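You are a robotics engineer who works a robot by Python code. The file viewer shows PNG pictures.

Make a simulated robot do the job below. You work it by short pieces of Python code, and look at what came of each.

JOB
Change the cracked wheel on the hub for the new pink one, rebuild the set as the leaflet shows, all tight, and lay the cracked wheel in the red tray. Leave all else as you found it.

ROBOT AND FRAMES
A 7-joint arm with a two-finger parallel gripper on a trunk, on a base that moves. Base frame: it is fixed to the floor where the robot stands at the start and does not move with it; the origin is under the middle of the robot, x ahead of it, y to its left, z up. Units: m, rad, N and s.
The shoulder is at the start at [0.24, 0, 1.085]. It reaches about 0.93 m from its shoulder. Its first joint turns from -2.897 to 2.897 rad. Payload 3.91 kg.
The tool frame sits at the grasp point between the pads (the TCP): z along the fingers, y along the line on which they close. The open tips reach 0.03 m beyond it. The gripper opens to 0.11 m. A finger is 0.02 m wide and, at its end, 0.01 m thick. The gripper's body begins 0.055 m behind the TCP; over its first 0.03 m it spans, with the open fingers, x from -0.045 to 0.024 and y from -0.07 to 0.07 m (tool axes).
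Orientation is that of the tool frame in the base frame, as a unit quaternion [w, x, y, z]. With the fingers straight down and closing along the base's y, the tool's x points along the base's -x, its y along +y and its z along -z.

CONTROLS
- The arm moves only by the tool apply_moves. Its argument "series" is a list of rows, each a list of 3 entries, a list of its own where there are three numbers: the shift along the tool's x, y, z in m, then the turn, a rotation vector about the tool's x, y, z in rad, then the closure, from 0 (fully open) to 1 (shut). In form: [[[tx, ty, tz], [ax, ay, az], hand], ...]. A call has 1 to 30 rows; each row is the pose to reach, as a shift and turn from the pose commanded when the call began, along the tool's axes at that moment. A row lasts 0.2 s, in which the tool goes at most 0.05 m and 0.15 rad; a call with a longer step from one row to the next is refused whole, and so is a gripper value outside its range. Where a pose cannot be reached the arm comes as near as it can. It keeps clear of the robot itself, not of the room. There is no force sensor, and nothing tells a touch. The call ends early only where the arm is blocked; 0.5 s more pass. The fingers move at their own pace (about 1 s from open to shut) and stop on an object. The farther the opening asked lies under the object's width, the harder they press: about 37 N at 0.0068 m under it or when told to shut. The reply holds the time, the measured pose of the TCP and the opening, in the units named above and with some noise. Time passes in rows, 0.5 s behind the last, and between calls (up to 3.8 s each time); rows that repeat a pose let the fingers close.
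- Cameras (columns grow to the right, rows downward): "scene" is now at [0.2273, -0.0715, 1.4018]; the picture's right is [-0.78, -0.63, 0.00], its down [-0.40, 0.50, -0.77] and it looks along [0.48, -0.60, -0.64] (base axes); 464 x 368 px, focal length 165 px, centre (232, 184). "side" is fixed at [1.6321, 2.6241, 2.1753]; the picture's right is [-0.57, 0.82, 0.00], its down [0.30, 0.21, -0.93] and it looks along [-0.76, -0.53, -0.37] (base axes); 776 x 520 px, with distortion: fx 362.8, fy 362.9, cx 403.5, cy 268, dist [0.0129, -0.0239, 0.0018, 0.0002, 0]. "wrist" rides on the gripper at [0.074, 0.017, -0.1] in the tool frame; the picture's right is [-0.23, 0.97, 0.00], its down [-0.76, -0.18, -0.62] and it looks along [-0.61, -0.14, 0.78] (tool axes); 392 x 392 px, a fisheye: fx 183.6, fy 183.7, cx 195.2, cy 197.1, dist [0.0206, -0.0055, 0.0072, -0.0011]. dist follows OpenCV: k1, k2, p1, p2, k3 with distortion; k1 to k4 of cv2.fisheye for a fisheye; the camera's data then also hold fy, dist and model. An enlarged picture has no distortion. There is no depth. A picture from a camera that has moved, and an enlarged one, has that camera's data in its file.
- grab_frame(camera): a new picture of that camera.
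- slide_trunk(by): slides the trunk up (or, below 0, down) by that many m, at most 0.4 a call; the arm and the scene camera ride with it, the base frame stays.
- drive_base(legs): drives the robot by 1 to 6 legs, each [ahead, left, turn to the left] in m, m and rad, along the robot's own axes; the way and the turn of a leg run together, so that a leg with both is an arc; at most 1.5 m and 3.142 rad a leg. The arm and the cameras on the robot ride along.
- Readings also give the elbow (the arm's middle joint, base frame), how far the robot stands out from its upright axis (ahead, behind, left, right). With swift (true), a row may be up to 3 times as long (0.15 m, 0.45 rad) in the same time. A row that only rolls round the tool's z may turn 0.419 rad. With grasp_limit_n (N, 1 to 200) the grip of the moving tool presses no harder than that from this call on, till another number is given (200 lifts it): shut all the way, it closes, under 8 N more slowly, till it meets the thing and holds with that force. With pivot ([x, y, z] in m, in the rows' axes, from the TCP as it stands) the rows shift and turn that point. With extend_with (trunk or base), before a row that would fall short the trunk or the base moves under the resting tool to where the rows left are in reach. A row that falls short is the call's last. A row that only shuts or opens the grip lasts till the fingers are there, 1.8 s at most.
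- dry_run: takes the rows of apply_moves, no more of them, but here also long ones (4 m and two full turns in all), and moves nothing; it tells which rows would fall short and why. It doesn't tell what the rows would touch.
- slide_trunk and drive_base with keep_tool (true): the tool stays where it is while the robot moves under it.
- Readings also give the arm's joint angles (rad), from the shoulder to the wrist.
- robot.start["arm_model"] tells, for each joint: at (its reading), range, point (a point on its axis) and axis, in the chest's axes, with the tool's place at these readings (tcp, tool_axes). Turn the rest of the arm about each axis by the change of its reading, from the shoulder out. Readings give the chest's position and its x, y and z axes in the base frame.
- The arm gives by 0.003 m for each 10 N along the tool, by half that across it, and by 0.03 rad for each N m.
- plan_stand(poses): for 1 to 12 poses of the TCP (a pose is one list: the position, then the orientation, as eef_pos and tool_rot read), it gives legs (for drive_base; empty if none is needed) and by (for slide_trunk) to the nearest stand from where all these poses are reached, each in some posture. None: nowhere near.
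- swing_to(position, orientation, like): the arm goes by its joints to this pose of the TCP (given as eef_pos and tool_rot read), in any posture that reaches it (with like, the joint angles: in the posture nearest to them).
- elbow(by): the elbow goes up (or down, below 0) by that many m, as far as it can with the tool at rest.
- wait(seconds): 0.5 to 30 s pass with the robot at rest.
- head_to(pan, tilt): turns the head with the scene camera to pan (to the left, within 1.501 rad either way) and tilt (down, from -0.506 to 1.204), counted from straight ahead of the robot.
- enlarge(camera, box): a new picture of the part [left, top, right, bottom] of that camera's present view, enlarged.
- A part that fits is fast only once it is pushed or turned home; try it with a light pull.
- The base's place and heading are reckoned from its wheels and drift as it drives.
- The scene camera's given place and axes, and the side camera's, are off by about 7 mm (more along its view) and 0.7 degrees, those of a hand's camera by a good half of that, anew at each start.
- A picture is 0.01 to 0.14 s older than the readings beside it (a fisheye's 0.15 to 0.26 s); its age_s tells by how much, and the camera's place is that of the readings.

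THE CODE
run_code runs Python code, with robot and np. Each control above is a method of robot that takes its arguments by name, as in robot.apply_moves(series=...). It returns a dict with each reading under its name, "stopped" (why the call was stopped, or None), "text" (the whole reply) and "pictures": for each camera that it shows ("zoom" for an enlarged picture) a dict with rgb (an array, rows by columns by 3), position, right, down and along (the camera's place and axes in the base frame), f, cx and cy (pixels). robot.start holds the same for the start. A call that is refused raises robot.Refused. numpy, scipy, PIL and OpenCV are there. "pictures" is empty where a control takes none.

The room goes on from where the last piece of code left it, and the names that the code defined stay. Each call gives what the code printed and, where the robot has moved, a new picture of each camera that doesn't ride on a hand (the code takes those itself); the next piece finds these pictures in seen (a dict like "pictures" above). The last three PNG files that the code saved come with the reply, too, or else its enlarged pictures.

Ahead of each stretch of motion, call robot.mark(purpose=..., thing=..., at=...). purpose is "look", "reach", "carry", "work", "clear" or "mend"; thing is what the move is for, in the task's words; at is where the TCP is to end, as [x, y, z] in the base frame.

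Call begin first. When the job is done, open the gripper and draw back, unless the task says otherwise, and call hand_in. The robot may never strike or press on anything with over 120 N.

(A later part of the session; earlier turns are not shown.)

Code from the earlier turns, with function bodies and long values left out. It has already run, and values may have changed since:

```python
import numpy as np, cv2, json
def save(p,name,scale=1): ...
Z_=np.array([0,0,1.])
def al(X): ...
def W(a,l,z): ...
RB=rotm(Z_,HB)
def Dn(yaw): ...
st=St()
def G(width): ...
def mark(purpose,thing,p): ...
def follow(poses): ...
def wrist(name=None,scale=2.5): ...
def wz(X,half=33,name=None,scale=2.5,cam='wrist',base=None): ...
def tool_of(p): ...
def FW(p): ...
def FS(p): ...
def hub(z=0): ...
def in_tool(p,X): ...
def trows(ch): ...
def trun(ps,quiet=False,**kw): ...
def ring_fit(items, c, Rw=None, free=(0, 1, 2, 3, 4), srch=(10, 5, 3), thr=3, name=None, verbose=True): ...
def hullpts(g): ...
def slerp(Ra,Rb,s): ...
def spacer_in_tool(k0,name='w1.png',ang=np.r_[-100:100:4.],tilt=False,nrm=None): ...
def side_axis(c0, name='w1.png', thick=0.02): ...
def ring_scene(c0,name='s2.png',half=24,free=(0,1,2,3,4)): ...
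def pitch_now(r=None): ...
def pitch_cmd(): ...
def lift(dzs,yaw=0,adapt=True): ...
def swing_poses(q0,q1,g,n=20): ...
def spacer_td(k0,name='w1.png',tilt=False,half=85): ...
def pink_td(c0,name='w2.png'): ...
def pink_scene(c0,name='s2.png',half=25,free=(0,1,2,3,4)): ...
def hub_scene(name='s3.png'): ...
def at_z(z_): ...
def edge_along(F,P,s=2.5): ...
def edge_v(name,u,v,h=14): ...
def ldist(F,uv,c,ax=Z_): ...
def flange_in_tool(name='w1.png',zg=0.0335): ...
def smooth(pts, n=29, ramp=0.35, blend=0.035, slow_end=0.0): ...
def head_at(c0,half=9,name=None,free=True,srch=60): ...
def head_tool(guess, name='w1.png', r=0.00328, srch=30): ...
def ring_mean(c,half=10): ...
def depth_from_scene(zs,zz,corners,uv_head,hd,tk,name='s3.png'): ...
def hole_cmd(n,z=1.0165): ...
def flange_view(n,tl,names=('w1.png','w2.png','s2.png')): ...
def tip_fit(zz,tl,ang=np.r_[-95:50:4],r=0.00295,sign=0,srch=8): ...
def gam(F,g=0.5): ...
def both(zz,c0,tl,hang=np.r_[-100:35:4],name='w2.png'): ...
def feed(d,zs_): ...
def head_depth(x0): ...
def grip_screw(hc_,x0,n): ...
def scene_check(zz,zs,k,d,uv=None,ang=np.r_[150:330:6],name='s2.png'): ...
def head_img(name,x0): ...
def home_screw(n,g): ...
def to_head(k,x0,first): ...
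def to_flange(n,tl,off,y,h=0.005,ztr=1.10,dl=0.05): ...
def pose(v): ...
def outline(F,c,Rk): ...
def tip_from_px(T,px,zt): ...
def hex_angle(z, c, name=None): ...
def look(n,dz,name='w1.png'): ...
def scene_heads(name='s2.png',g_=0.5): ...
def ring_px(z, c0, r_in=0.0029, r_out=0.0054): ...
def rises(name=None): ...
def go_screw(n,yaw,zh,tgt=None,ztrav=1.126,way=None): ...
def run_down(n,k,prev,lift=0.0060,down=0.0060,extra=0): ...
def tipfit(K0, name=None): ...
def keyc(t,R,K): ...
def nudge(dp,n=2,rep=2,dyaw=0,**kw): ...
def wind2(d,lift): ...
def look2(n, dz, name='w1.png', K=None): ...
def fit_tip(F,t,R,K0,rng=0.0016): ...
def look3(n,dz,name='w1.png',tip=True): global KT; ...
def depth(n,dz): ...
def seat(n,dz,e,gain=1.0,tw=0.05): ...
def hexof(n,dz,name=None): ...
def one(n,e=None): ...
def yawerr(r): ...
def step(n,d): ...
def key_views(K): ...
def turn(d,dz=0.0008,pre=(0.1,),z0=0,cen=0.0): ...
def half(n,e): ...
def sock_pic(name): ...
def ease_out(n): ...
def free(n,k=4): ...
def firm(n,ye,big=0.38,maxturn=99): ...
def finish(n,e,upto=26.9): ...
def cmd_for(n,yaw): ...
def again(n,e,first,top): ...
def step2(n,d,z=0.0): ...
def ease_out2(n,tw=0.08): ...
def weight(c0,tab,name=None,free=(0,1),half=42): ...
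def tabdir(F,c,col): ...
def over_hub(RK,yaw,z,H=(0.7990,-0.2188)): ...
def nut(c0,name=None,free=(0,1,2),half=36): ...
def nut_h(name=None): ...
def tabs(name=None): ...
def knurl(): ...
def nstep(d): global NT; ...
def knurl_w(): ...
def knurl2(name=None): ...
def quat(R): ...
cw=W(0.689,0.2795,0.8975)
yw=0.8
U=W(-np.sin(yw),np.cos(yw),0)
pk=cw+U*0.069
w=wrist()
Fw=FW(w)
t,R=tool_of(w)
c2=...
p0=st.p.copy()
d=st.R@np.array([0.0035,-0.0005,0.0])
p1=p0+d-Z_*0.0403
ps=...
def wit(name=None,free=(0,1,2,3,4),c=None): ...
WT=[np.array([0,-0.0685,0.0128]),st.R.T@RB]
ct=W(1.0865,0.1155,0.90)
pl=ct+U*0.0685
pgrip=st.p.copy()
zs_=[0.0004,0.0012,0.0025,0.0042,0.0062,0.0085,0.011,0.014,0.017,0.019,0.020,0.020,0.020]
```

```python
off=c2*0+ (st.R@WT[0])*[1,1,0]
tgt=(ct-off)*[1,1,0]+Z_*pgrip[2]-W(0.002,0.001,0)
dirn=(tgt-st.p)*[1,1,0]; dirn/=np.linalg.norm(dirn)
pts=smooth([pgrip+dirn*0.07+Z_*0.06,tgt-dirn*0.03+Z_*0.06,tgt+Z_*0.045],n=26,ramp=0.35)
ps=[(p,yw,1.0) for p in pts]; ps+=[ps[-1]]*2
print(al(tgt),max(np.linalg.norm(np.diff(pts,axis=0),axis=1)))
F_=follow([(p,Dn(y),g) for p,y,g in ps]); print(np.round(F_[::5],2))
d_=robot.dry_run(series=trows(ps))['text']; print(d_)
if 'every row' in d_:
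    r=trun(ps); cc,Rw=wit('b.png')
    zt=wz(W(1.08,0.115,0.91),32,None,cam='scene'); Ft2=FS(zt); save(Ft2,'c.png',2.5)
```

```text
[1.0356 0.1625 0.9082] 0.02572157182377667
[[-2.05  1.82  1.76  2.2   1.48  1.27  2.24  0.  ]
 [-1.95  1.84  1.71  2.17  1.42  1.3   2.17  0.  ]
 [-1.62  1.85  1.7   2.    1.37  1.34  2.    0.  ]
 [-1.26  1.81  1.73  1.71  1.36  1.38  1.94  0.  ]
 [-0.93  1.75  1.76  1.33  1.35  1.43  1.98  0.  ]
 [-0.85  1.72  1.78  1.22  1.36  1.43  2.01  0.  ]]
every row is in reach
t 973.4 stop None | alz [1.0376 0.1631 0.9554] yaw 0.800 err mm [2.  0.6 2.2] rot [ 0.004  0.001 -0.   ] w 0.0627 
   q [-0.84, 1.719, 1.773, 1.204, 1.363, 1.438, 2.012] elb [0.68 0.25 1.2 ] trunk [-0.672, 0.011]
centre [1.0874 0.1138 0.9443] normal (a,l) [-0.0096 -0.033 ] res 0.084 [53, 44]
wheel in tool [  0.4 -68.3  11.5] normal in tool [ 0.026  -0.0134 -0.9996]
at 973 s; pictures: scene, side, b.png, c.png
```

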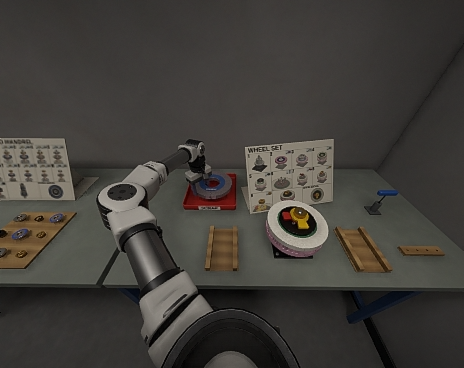

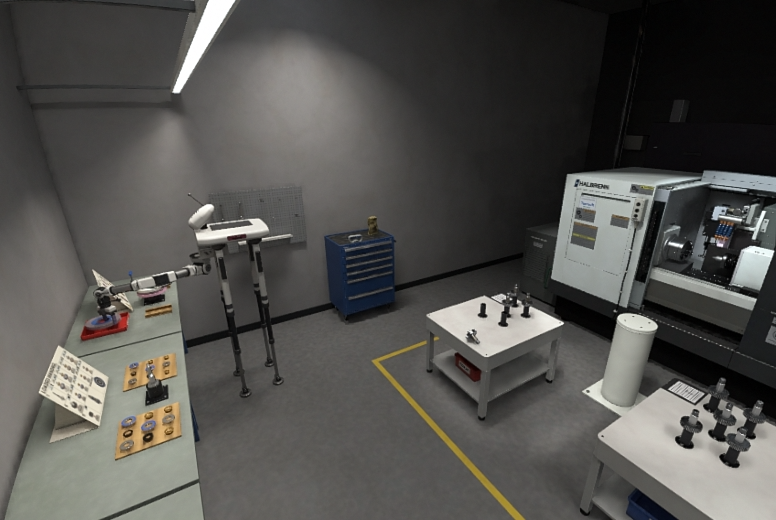

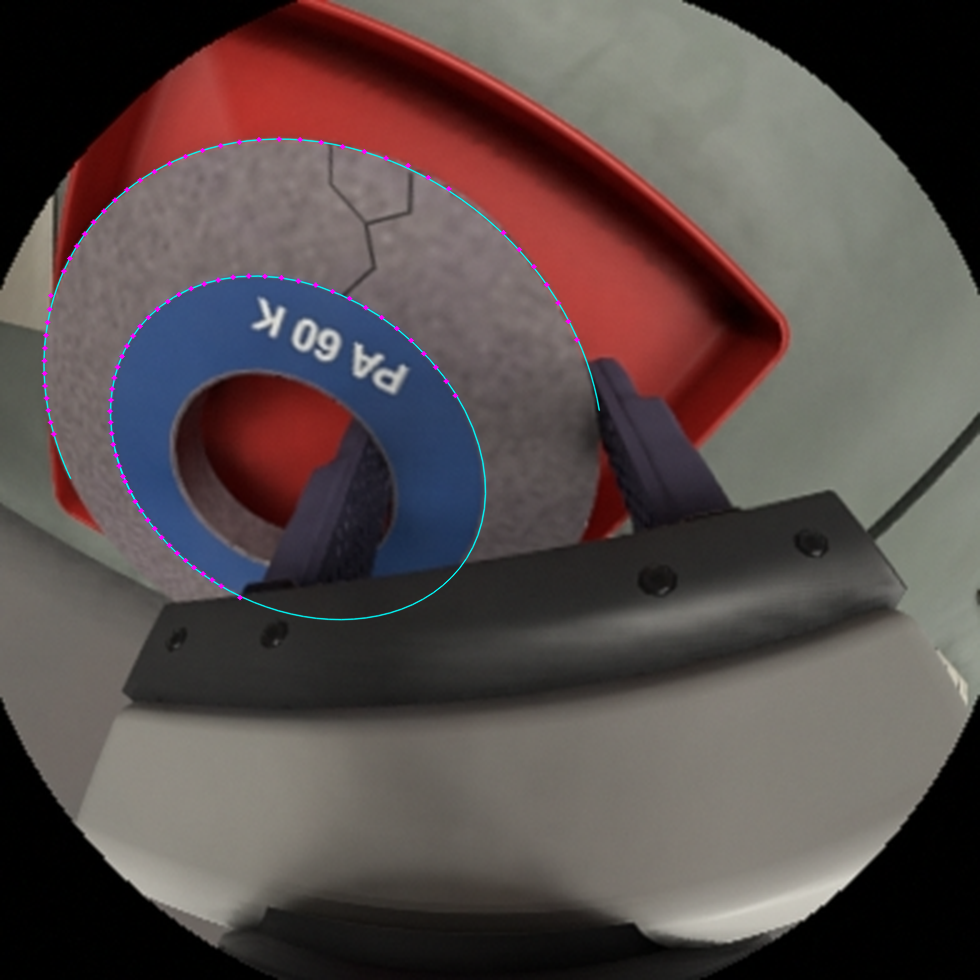

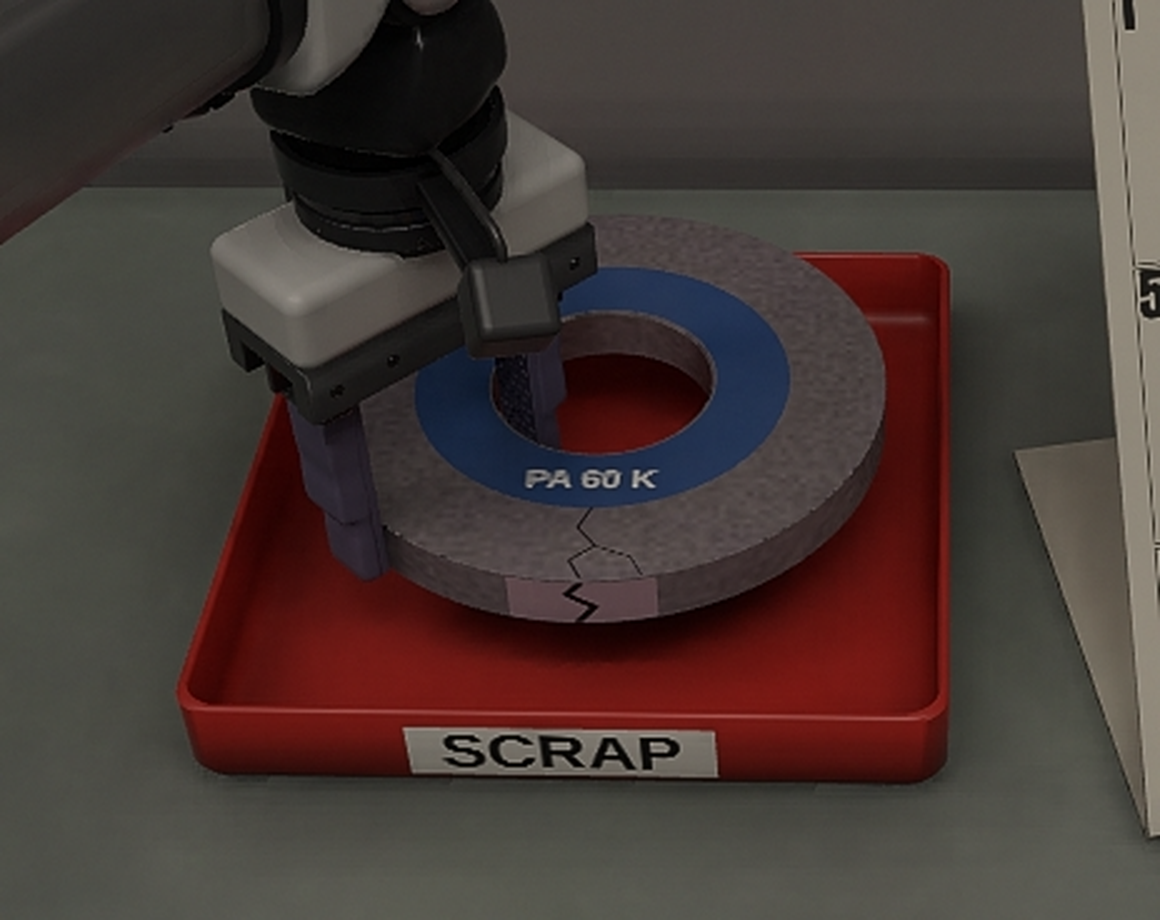

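```python
pe=tgt+Z_*0.0028
pts=smooth([pe],n=9,ramp=0.25,slow_end=0.4)
ps=[(p,yw,1.0) for p in pts]; ps+=[ps[-1]]
r=trun(ps); cc,Rw=wit('b.png')
zt=wz(W(1.08,0.115,0.91),32,None,cam='scene'); Ft2=FS(zt); save(Ft2,'c.png',2.5)
```

```text
t 975.4 stop None | alz [1.0379 0.1627 0.9143] yaw 0.802 err mm [2.3 0.2 3.3] rot [-0.01   0.     0.002] w 0.0627 
   q [-0.834, 1.658, 1.803, 1.189, 1.391, 1.388, 2.021] elb [0.69 0.25 1.18] trunk [-0.672, 0.011]
centre [1.0868 0.115  0.9025] normal (a,l) [-0.0063 -0.0108] res 0.102 [53, 47]
wheel in tool [  0.3 -68.5  11.8] normal in tool [ 0.0185 -0.0088 -0.9998]
at 975 s; pictures: scene, side, b.png, c.png
```

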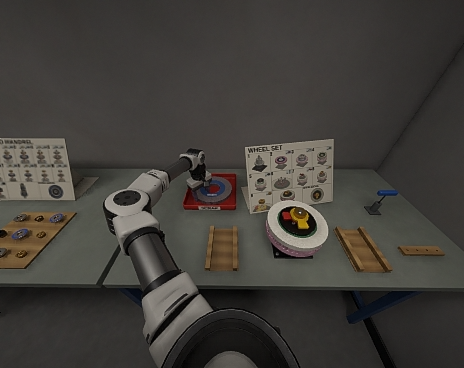

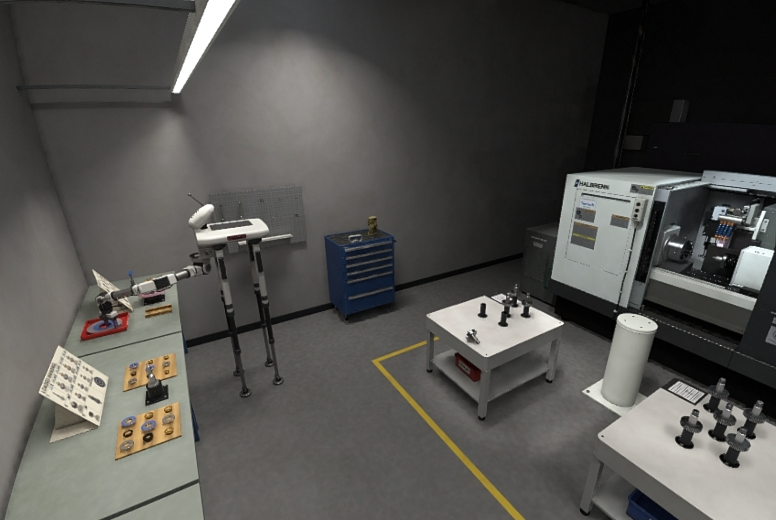

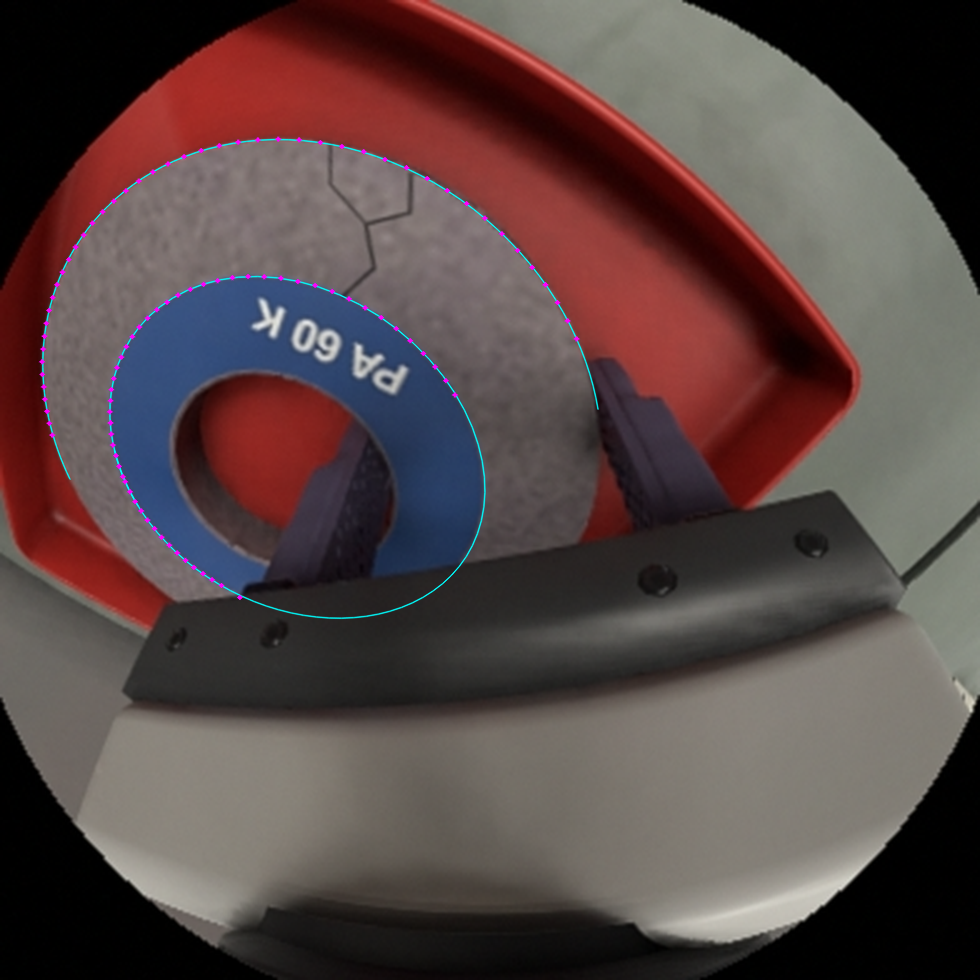

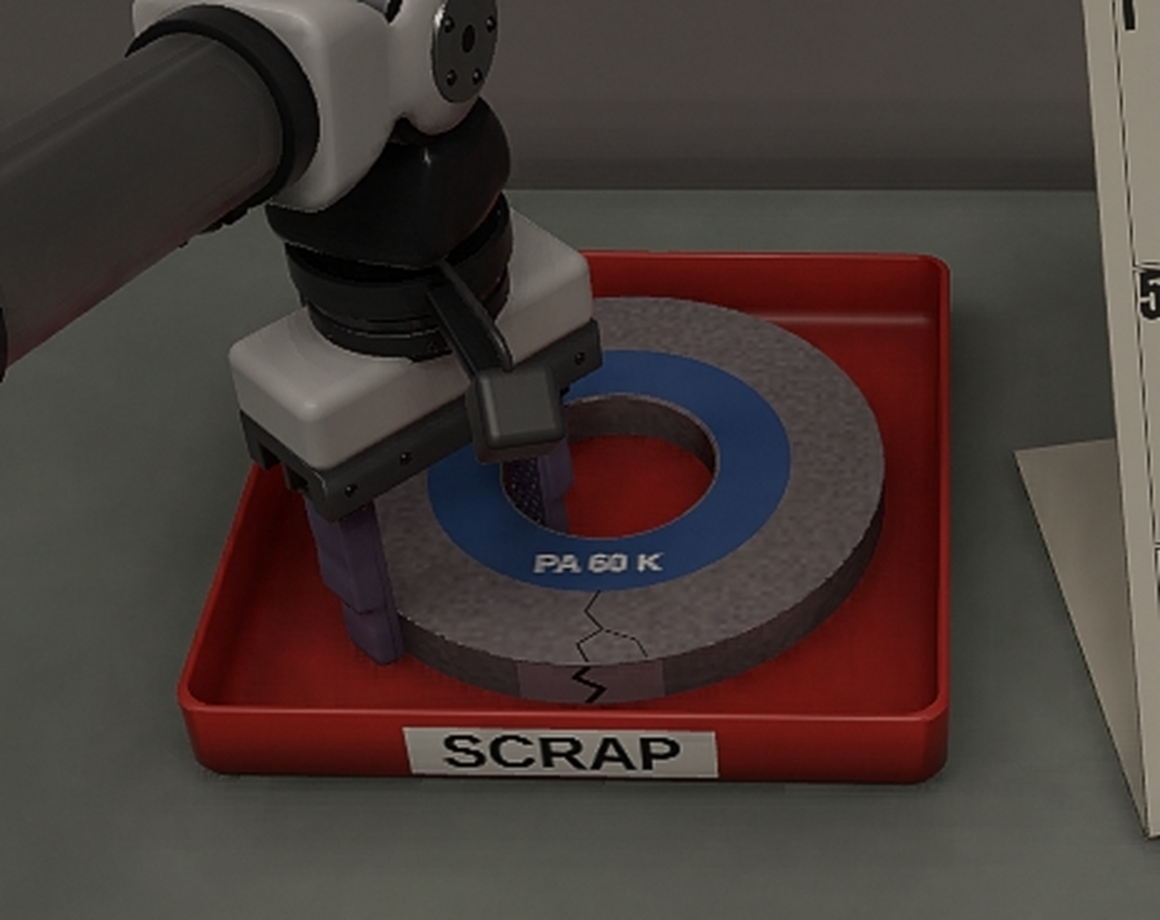

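```python
p0=st.p.copy(); pend=W(0.80,0.17,1.12); mark('clear','cracked wheel',pend)
ps=[(p0,yw,G(0.080)),(p0+Z_*0.008,yw,G(0.083)),(p0+Z_*0.03,yw,G(0.085)),(p0+Z_*0.06,yw,G(0.088))]
a=p0+Z_*0.092+W(-0.01,0,0)
ps+=[(a,yw,G(0.095))]
for s in [0.12,0.27,0.43,0.59,0.74,0.87,0.96,1.0]:
    ps.append((a+(pend-a)*s+Z_*0.02*np.sin(np.pi*s),yw,0.0))
r=trun(ps)
zt=wz(W(1.08,0.115,0.91),32,'a.png',cam='scene')
zh=wz(hub(1.0),38,'b.png',cam='scene')
zl=wz(W(1.0,-0.29,1.0),44,'c.png',cam='scene')
```

```text
t 979.6 stop None | alz [0.8032 0.1684 1.1219] yaw 0.802 err mm [ 3.2 -1.6  1.9] rot [ 0.001 -0.002  0.002] w 0.1093 
   q [-1.501, 1.95, 1.344, 2.002, 1.133, 1.606, 1.798] elb [0.48 0.33 1.3 ] trunk [-0.672, 0.011]
at 980 s; pictures: scene, side, a.png, b.png, c.png
```

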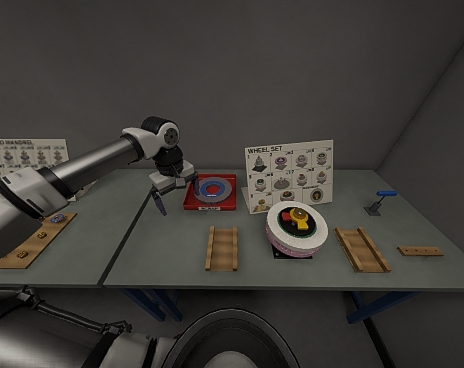

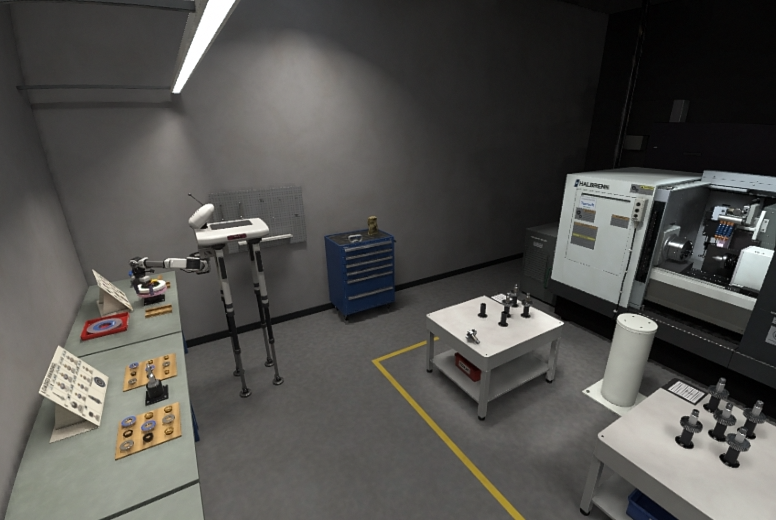

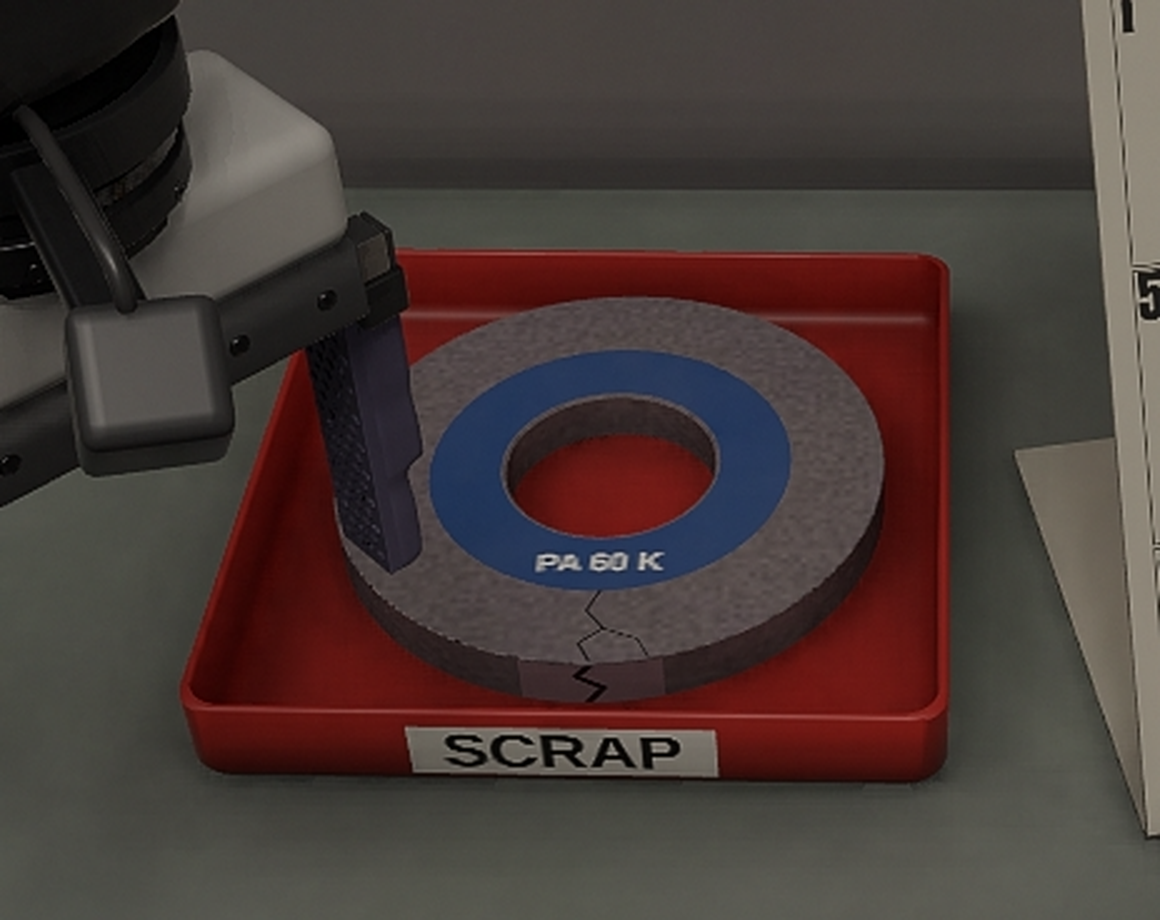

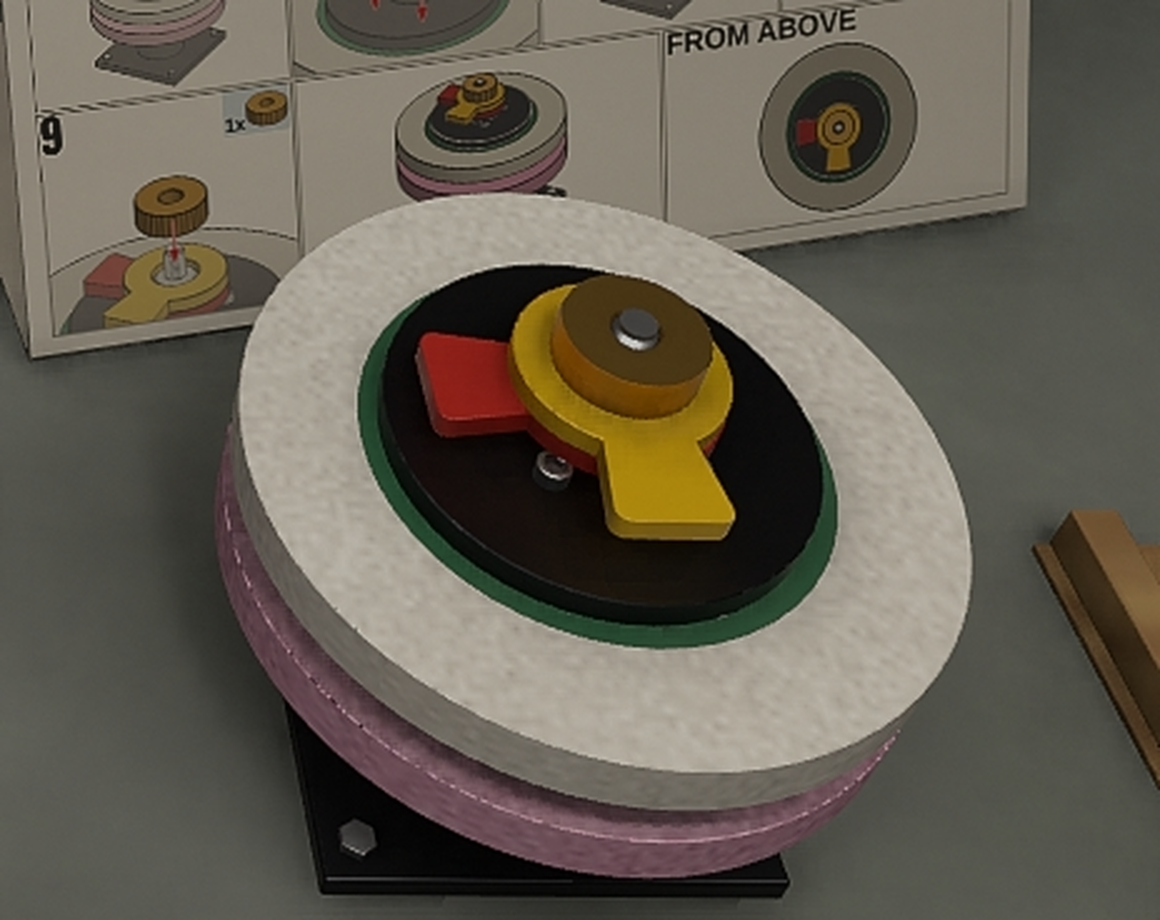

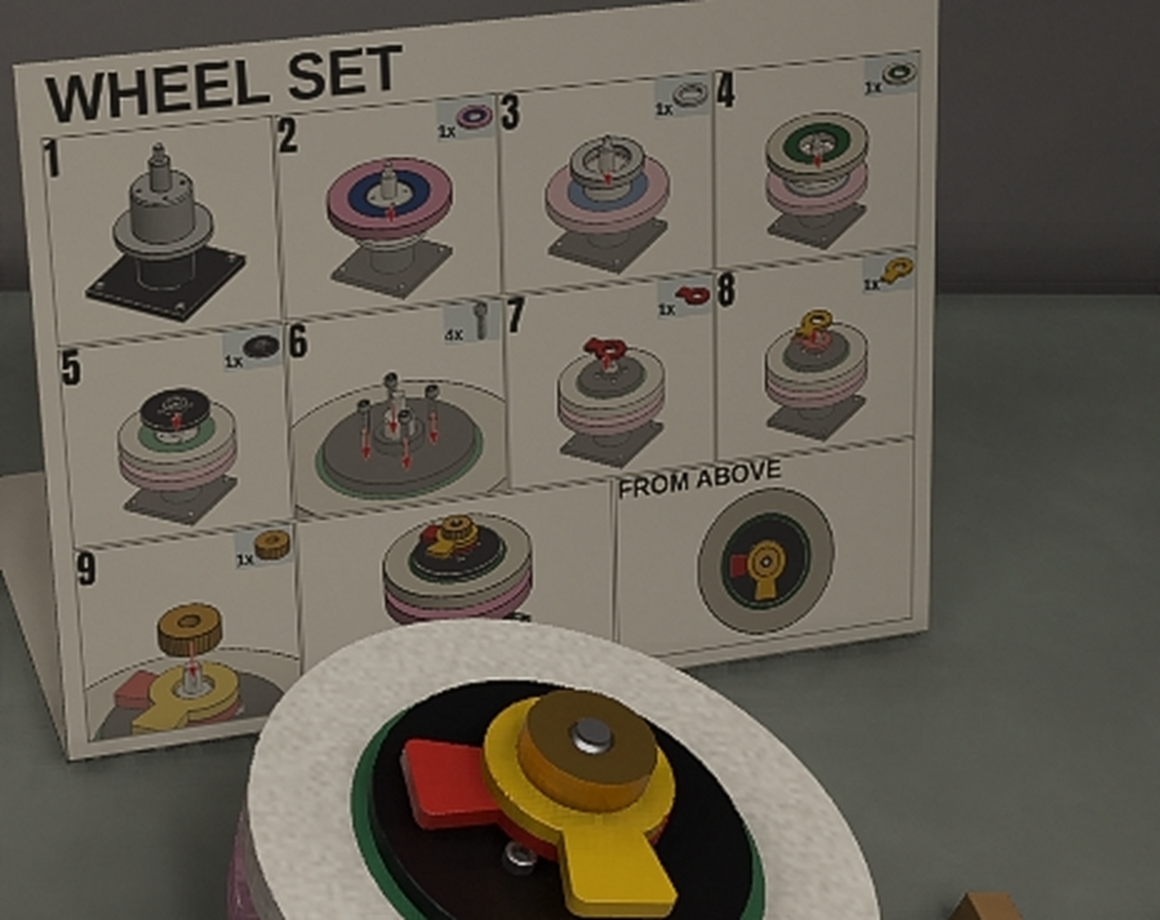

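```python
from PIL import Image
s0=robot.start['pictures']['side']['rgb']; s1=robot.grab_frame(camera='side')['pictures']['side']['rgb']
A=np.hstack([s0[180:470,20:300],s1[180:470,20:300]]); Image.fromarray(A).resize((1400,725),Image.LANCZOS).save('a.png')
zk=wz(W(0.88,-0.62,0.92),42,'b.png',cam='scene')
zs_=wz(hub(0.99),22,'c.png',scale=1.6,cam='side')
```

```text
at 980 s; pictures: a.png, b.png, c.png
```

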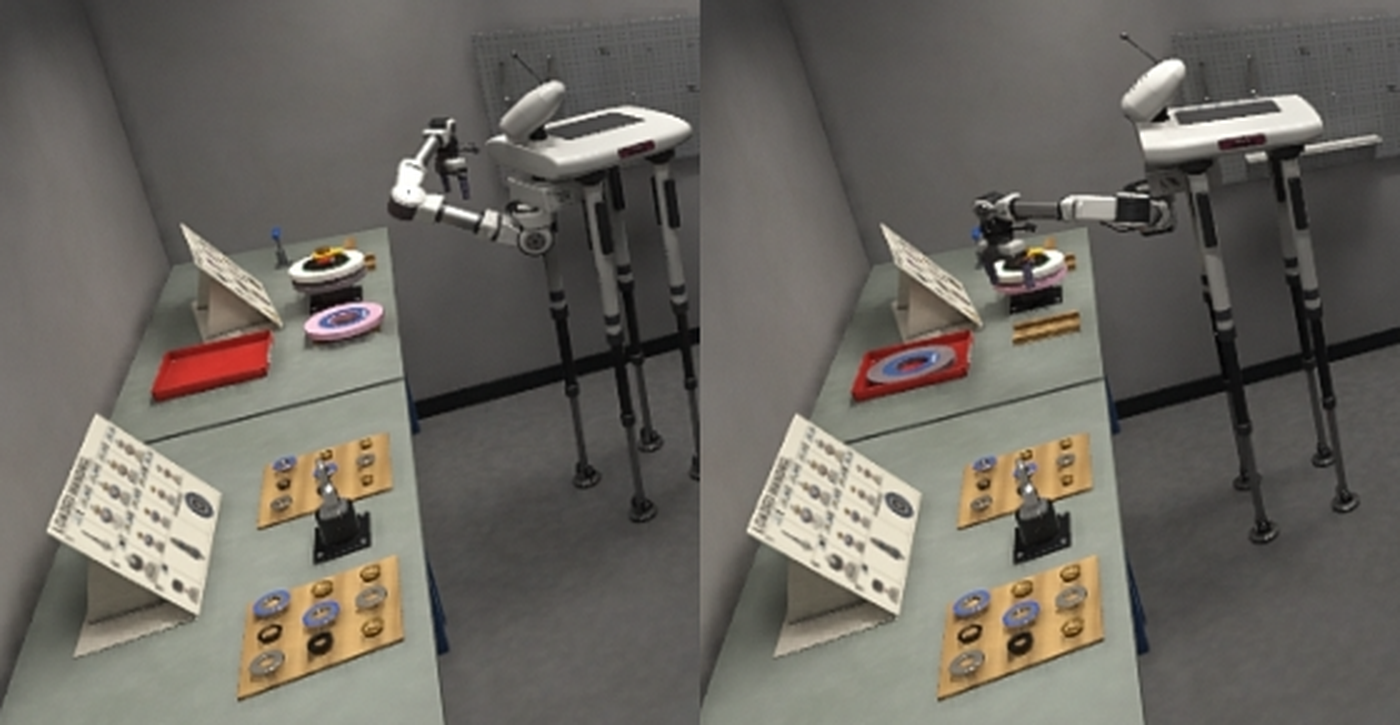

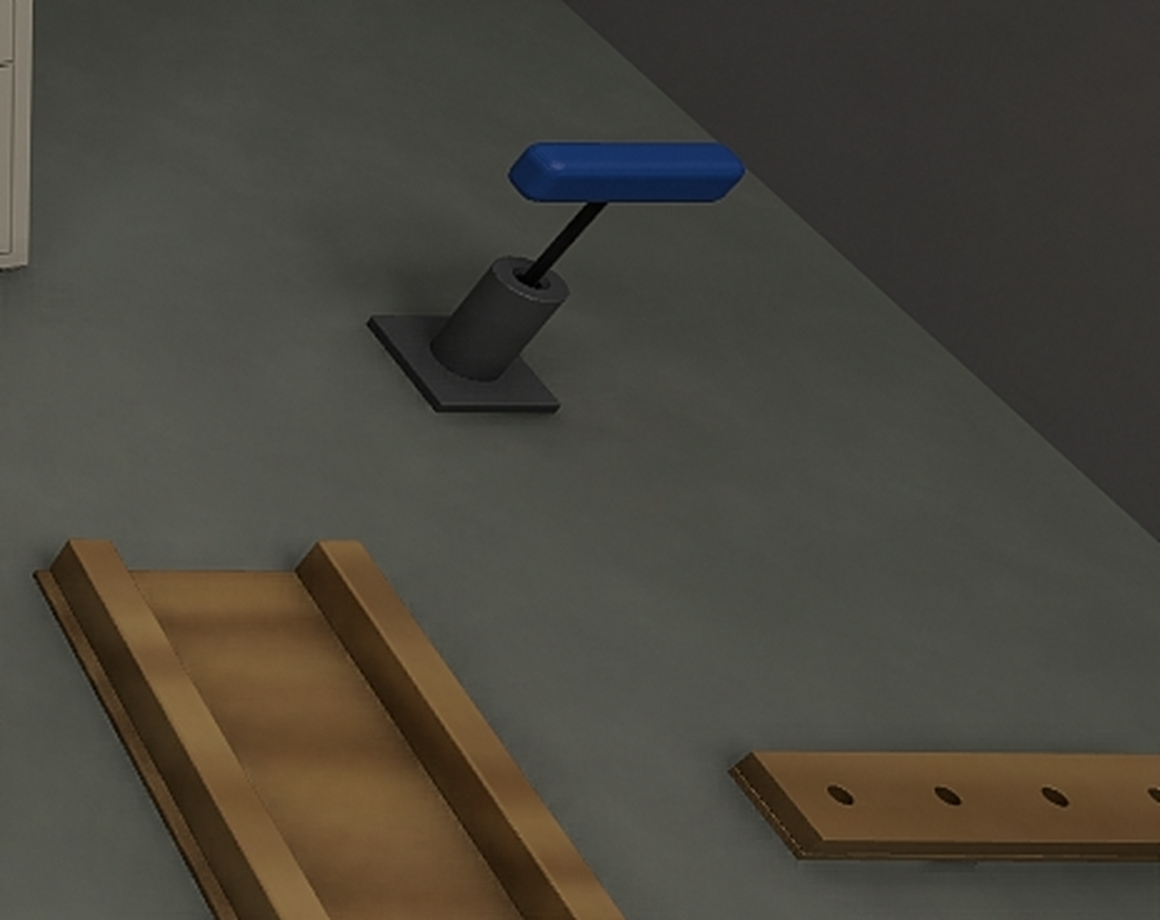

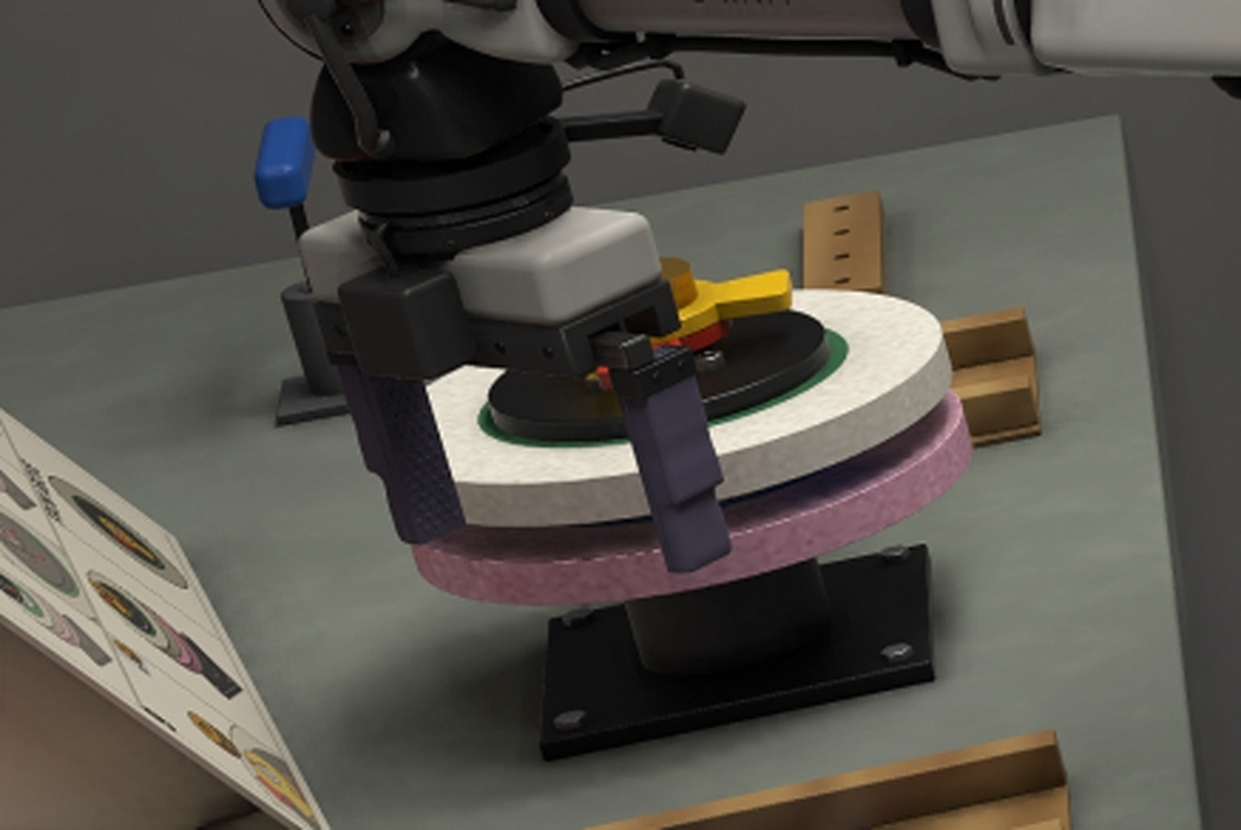

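Request:
hand_in()

```text
Handed in.
```

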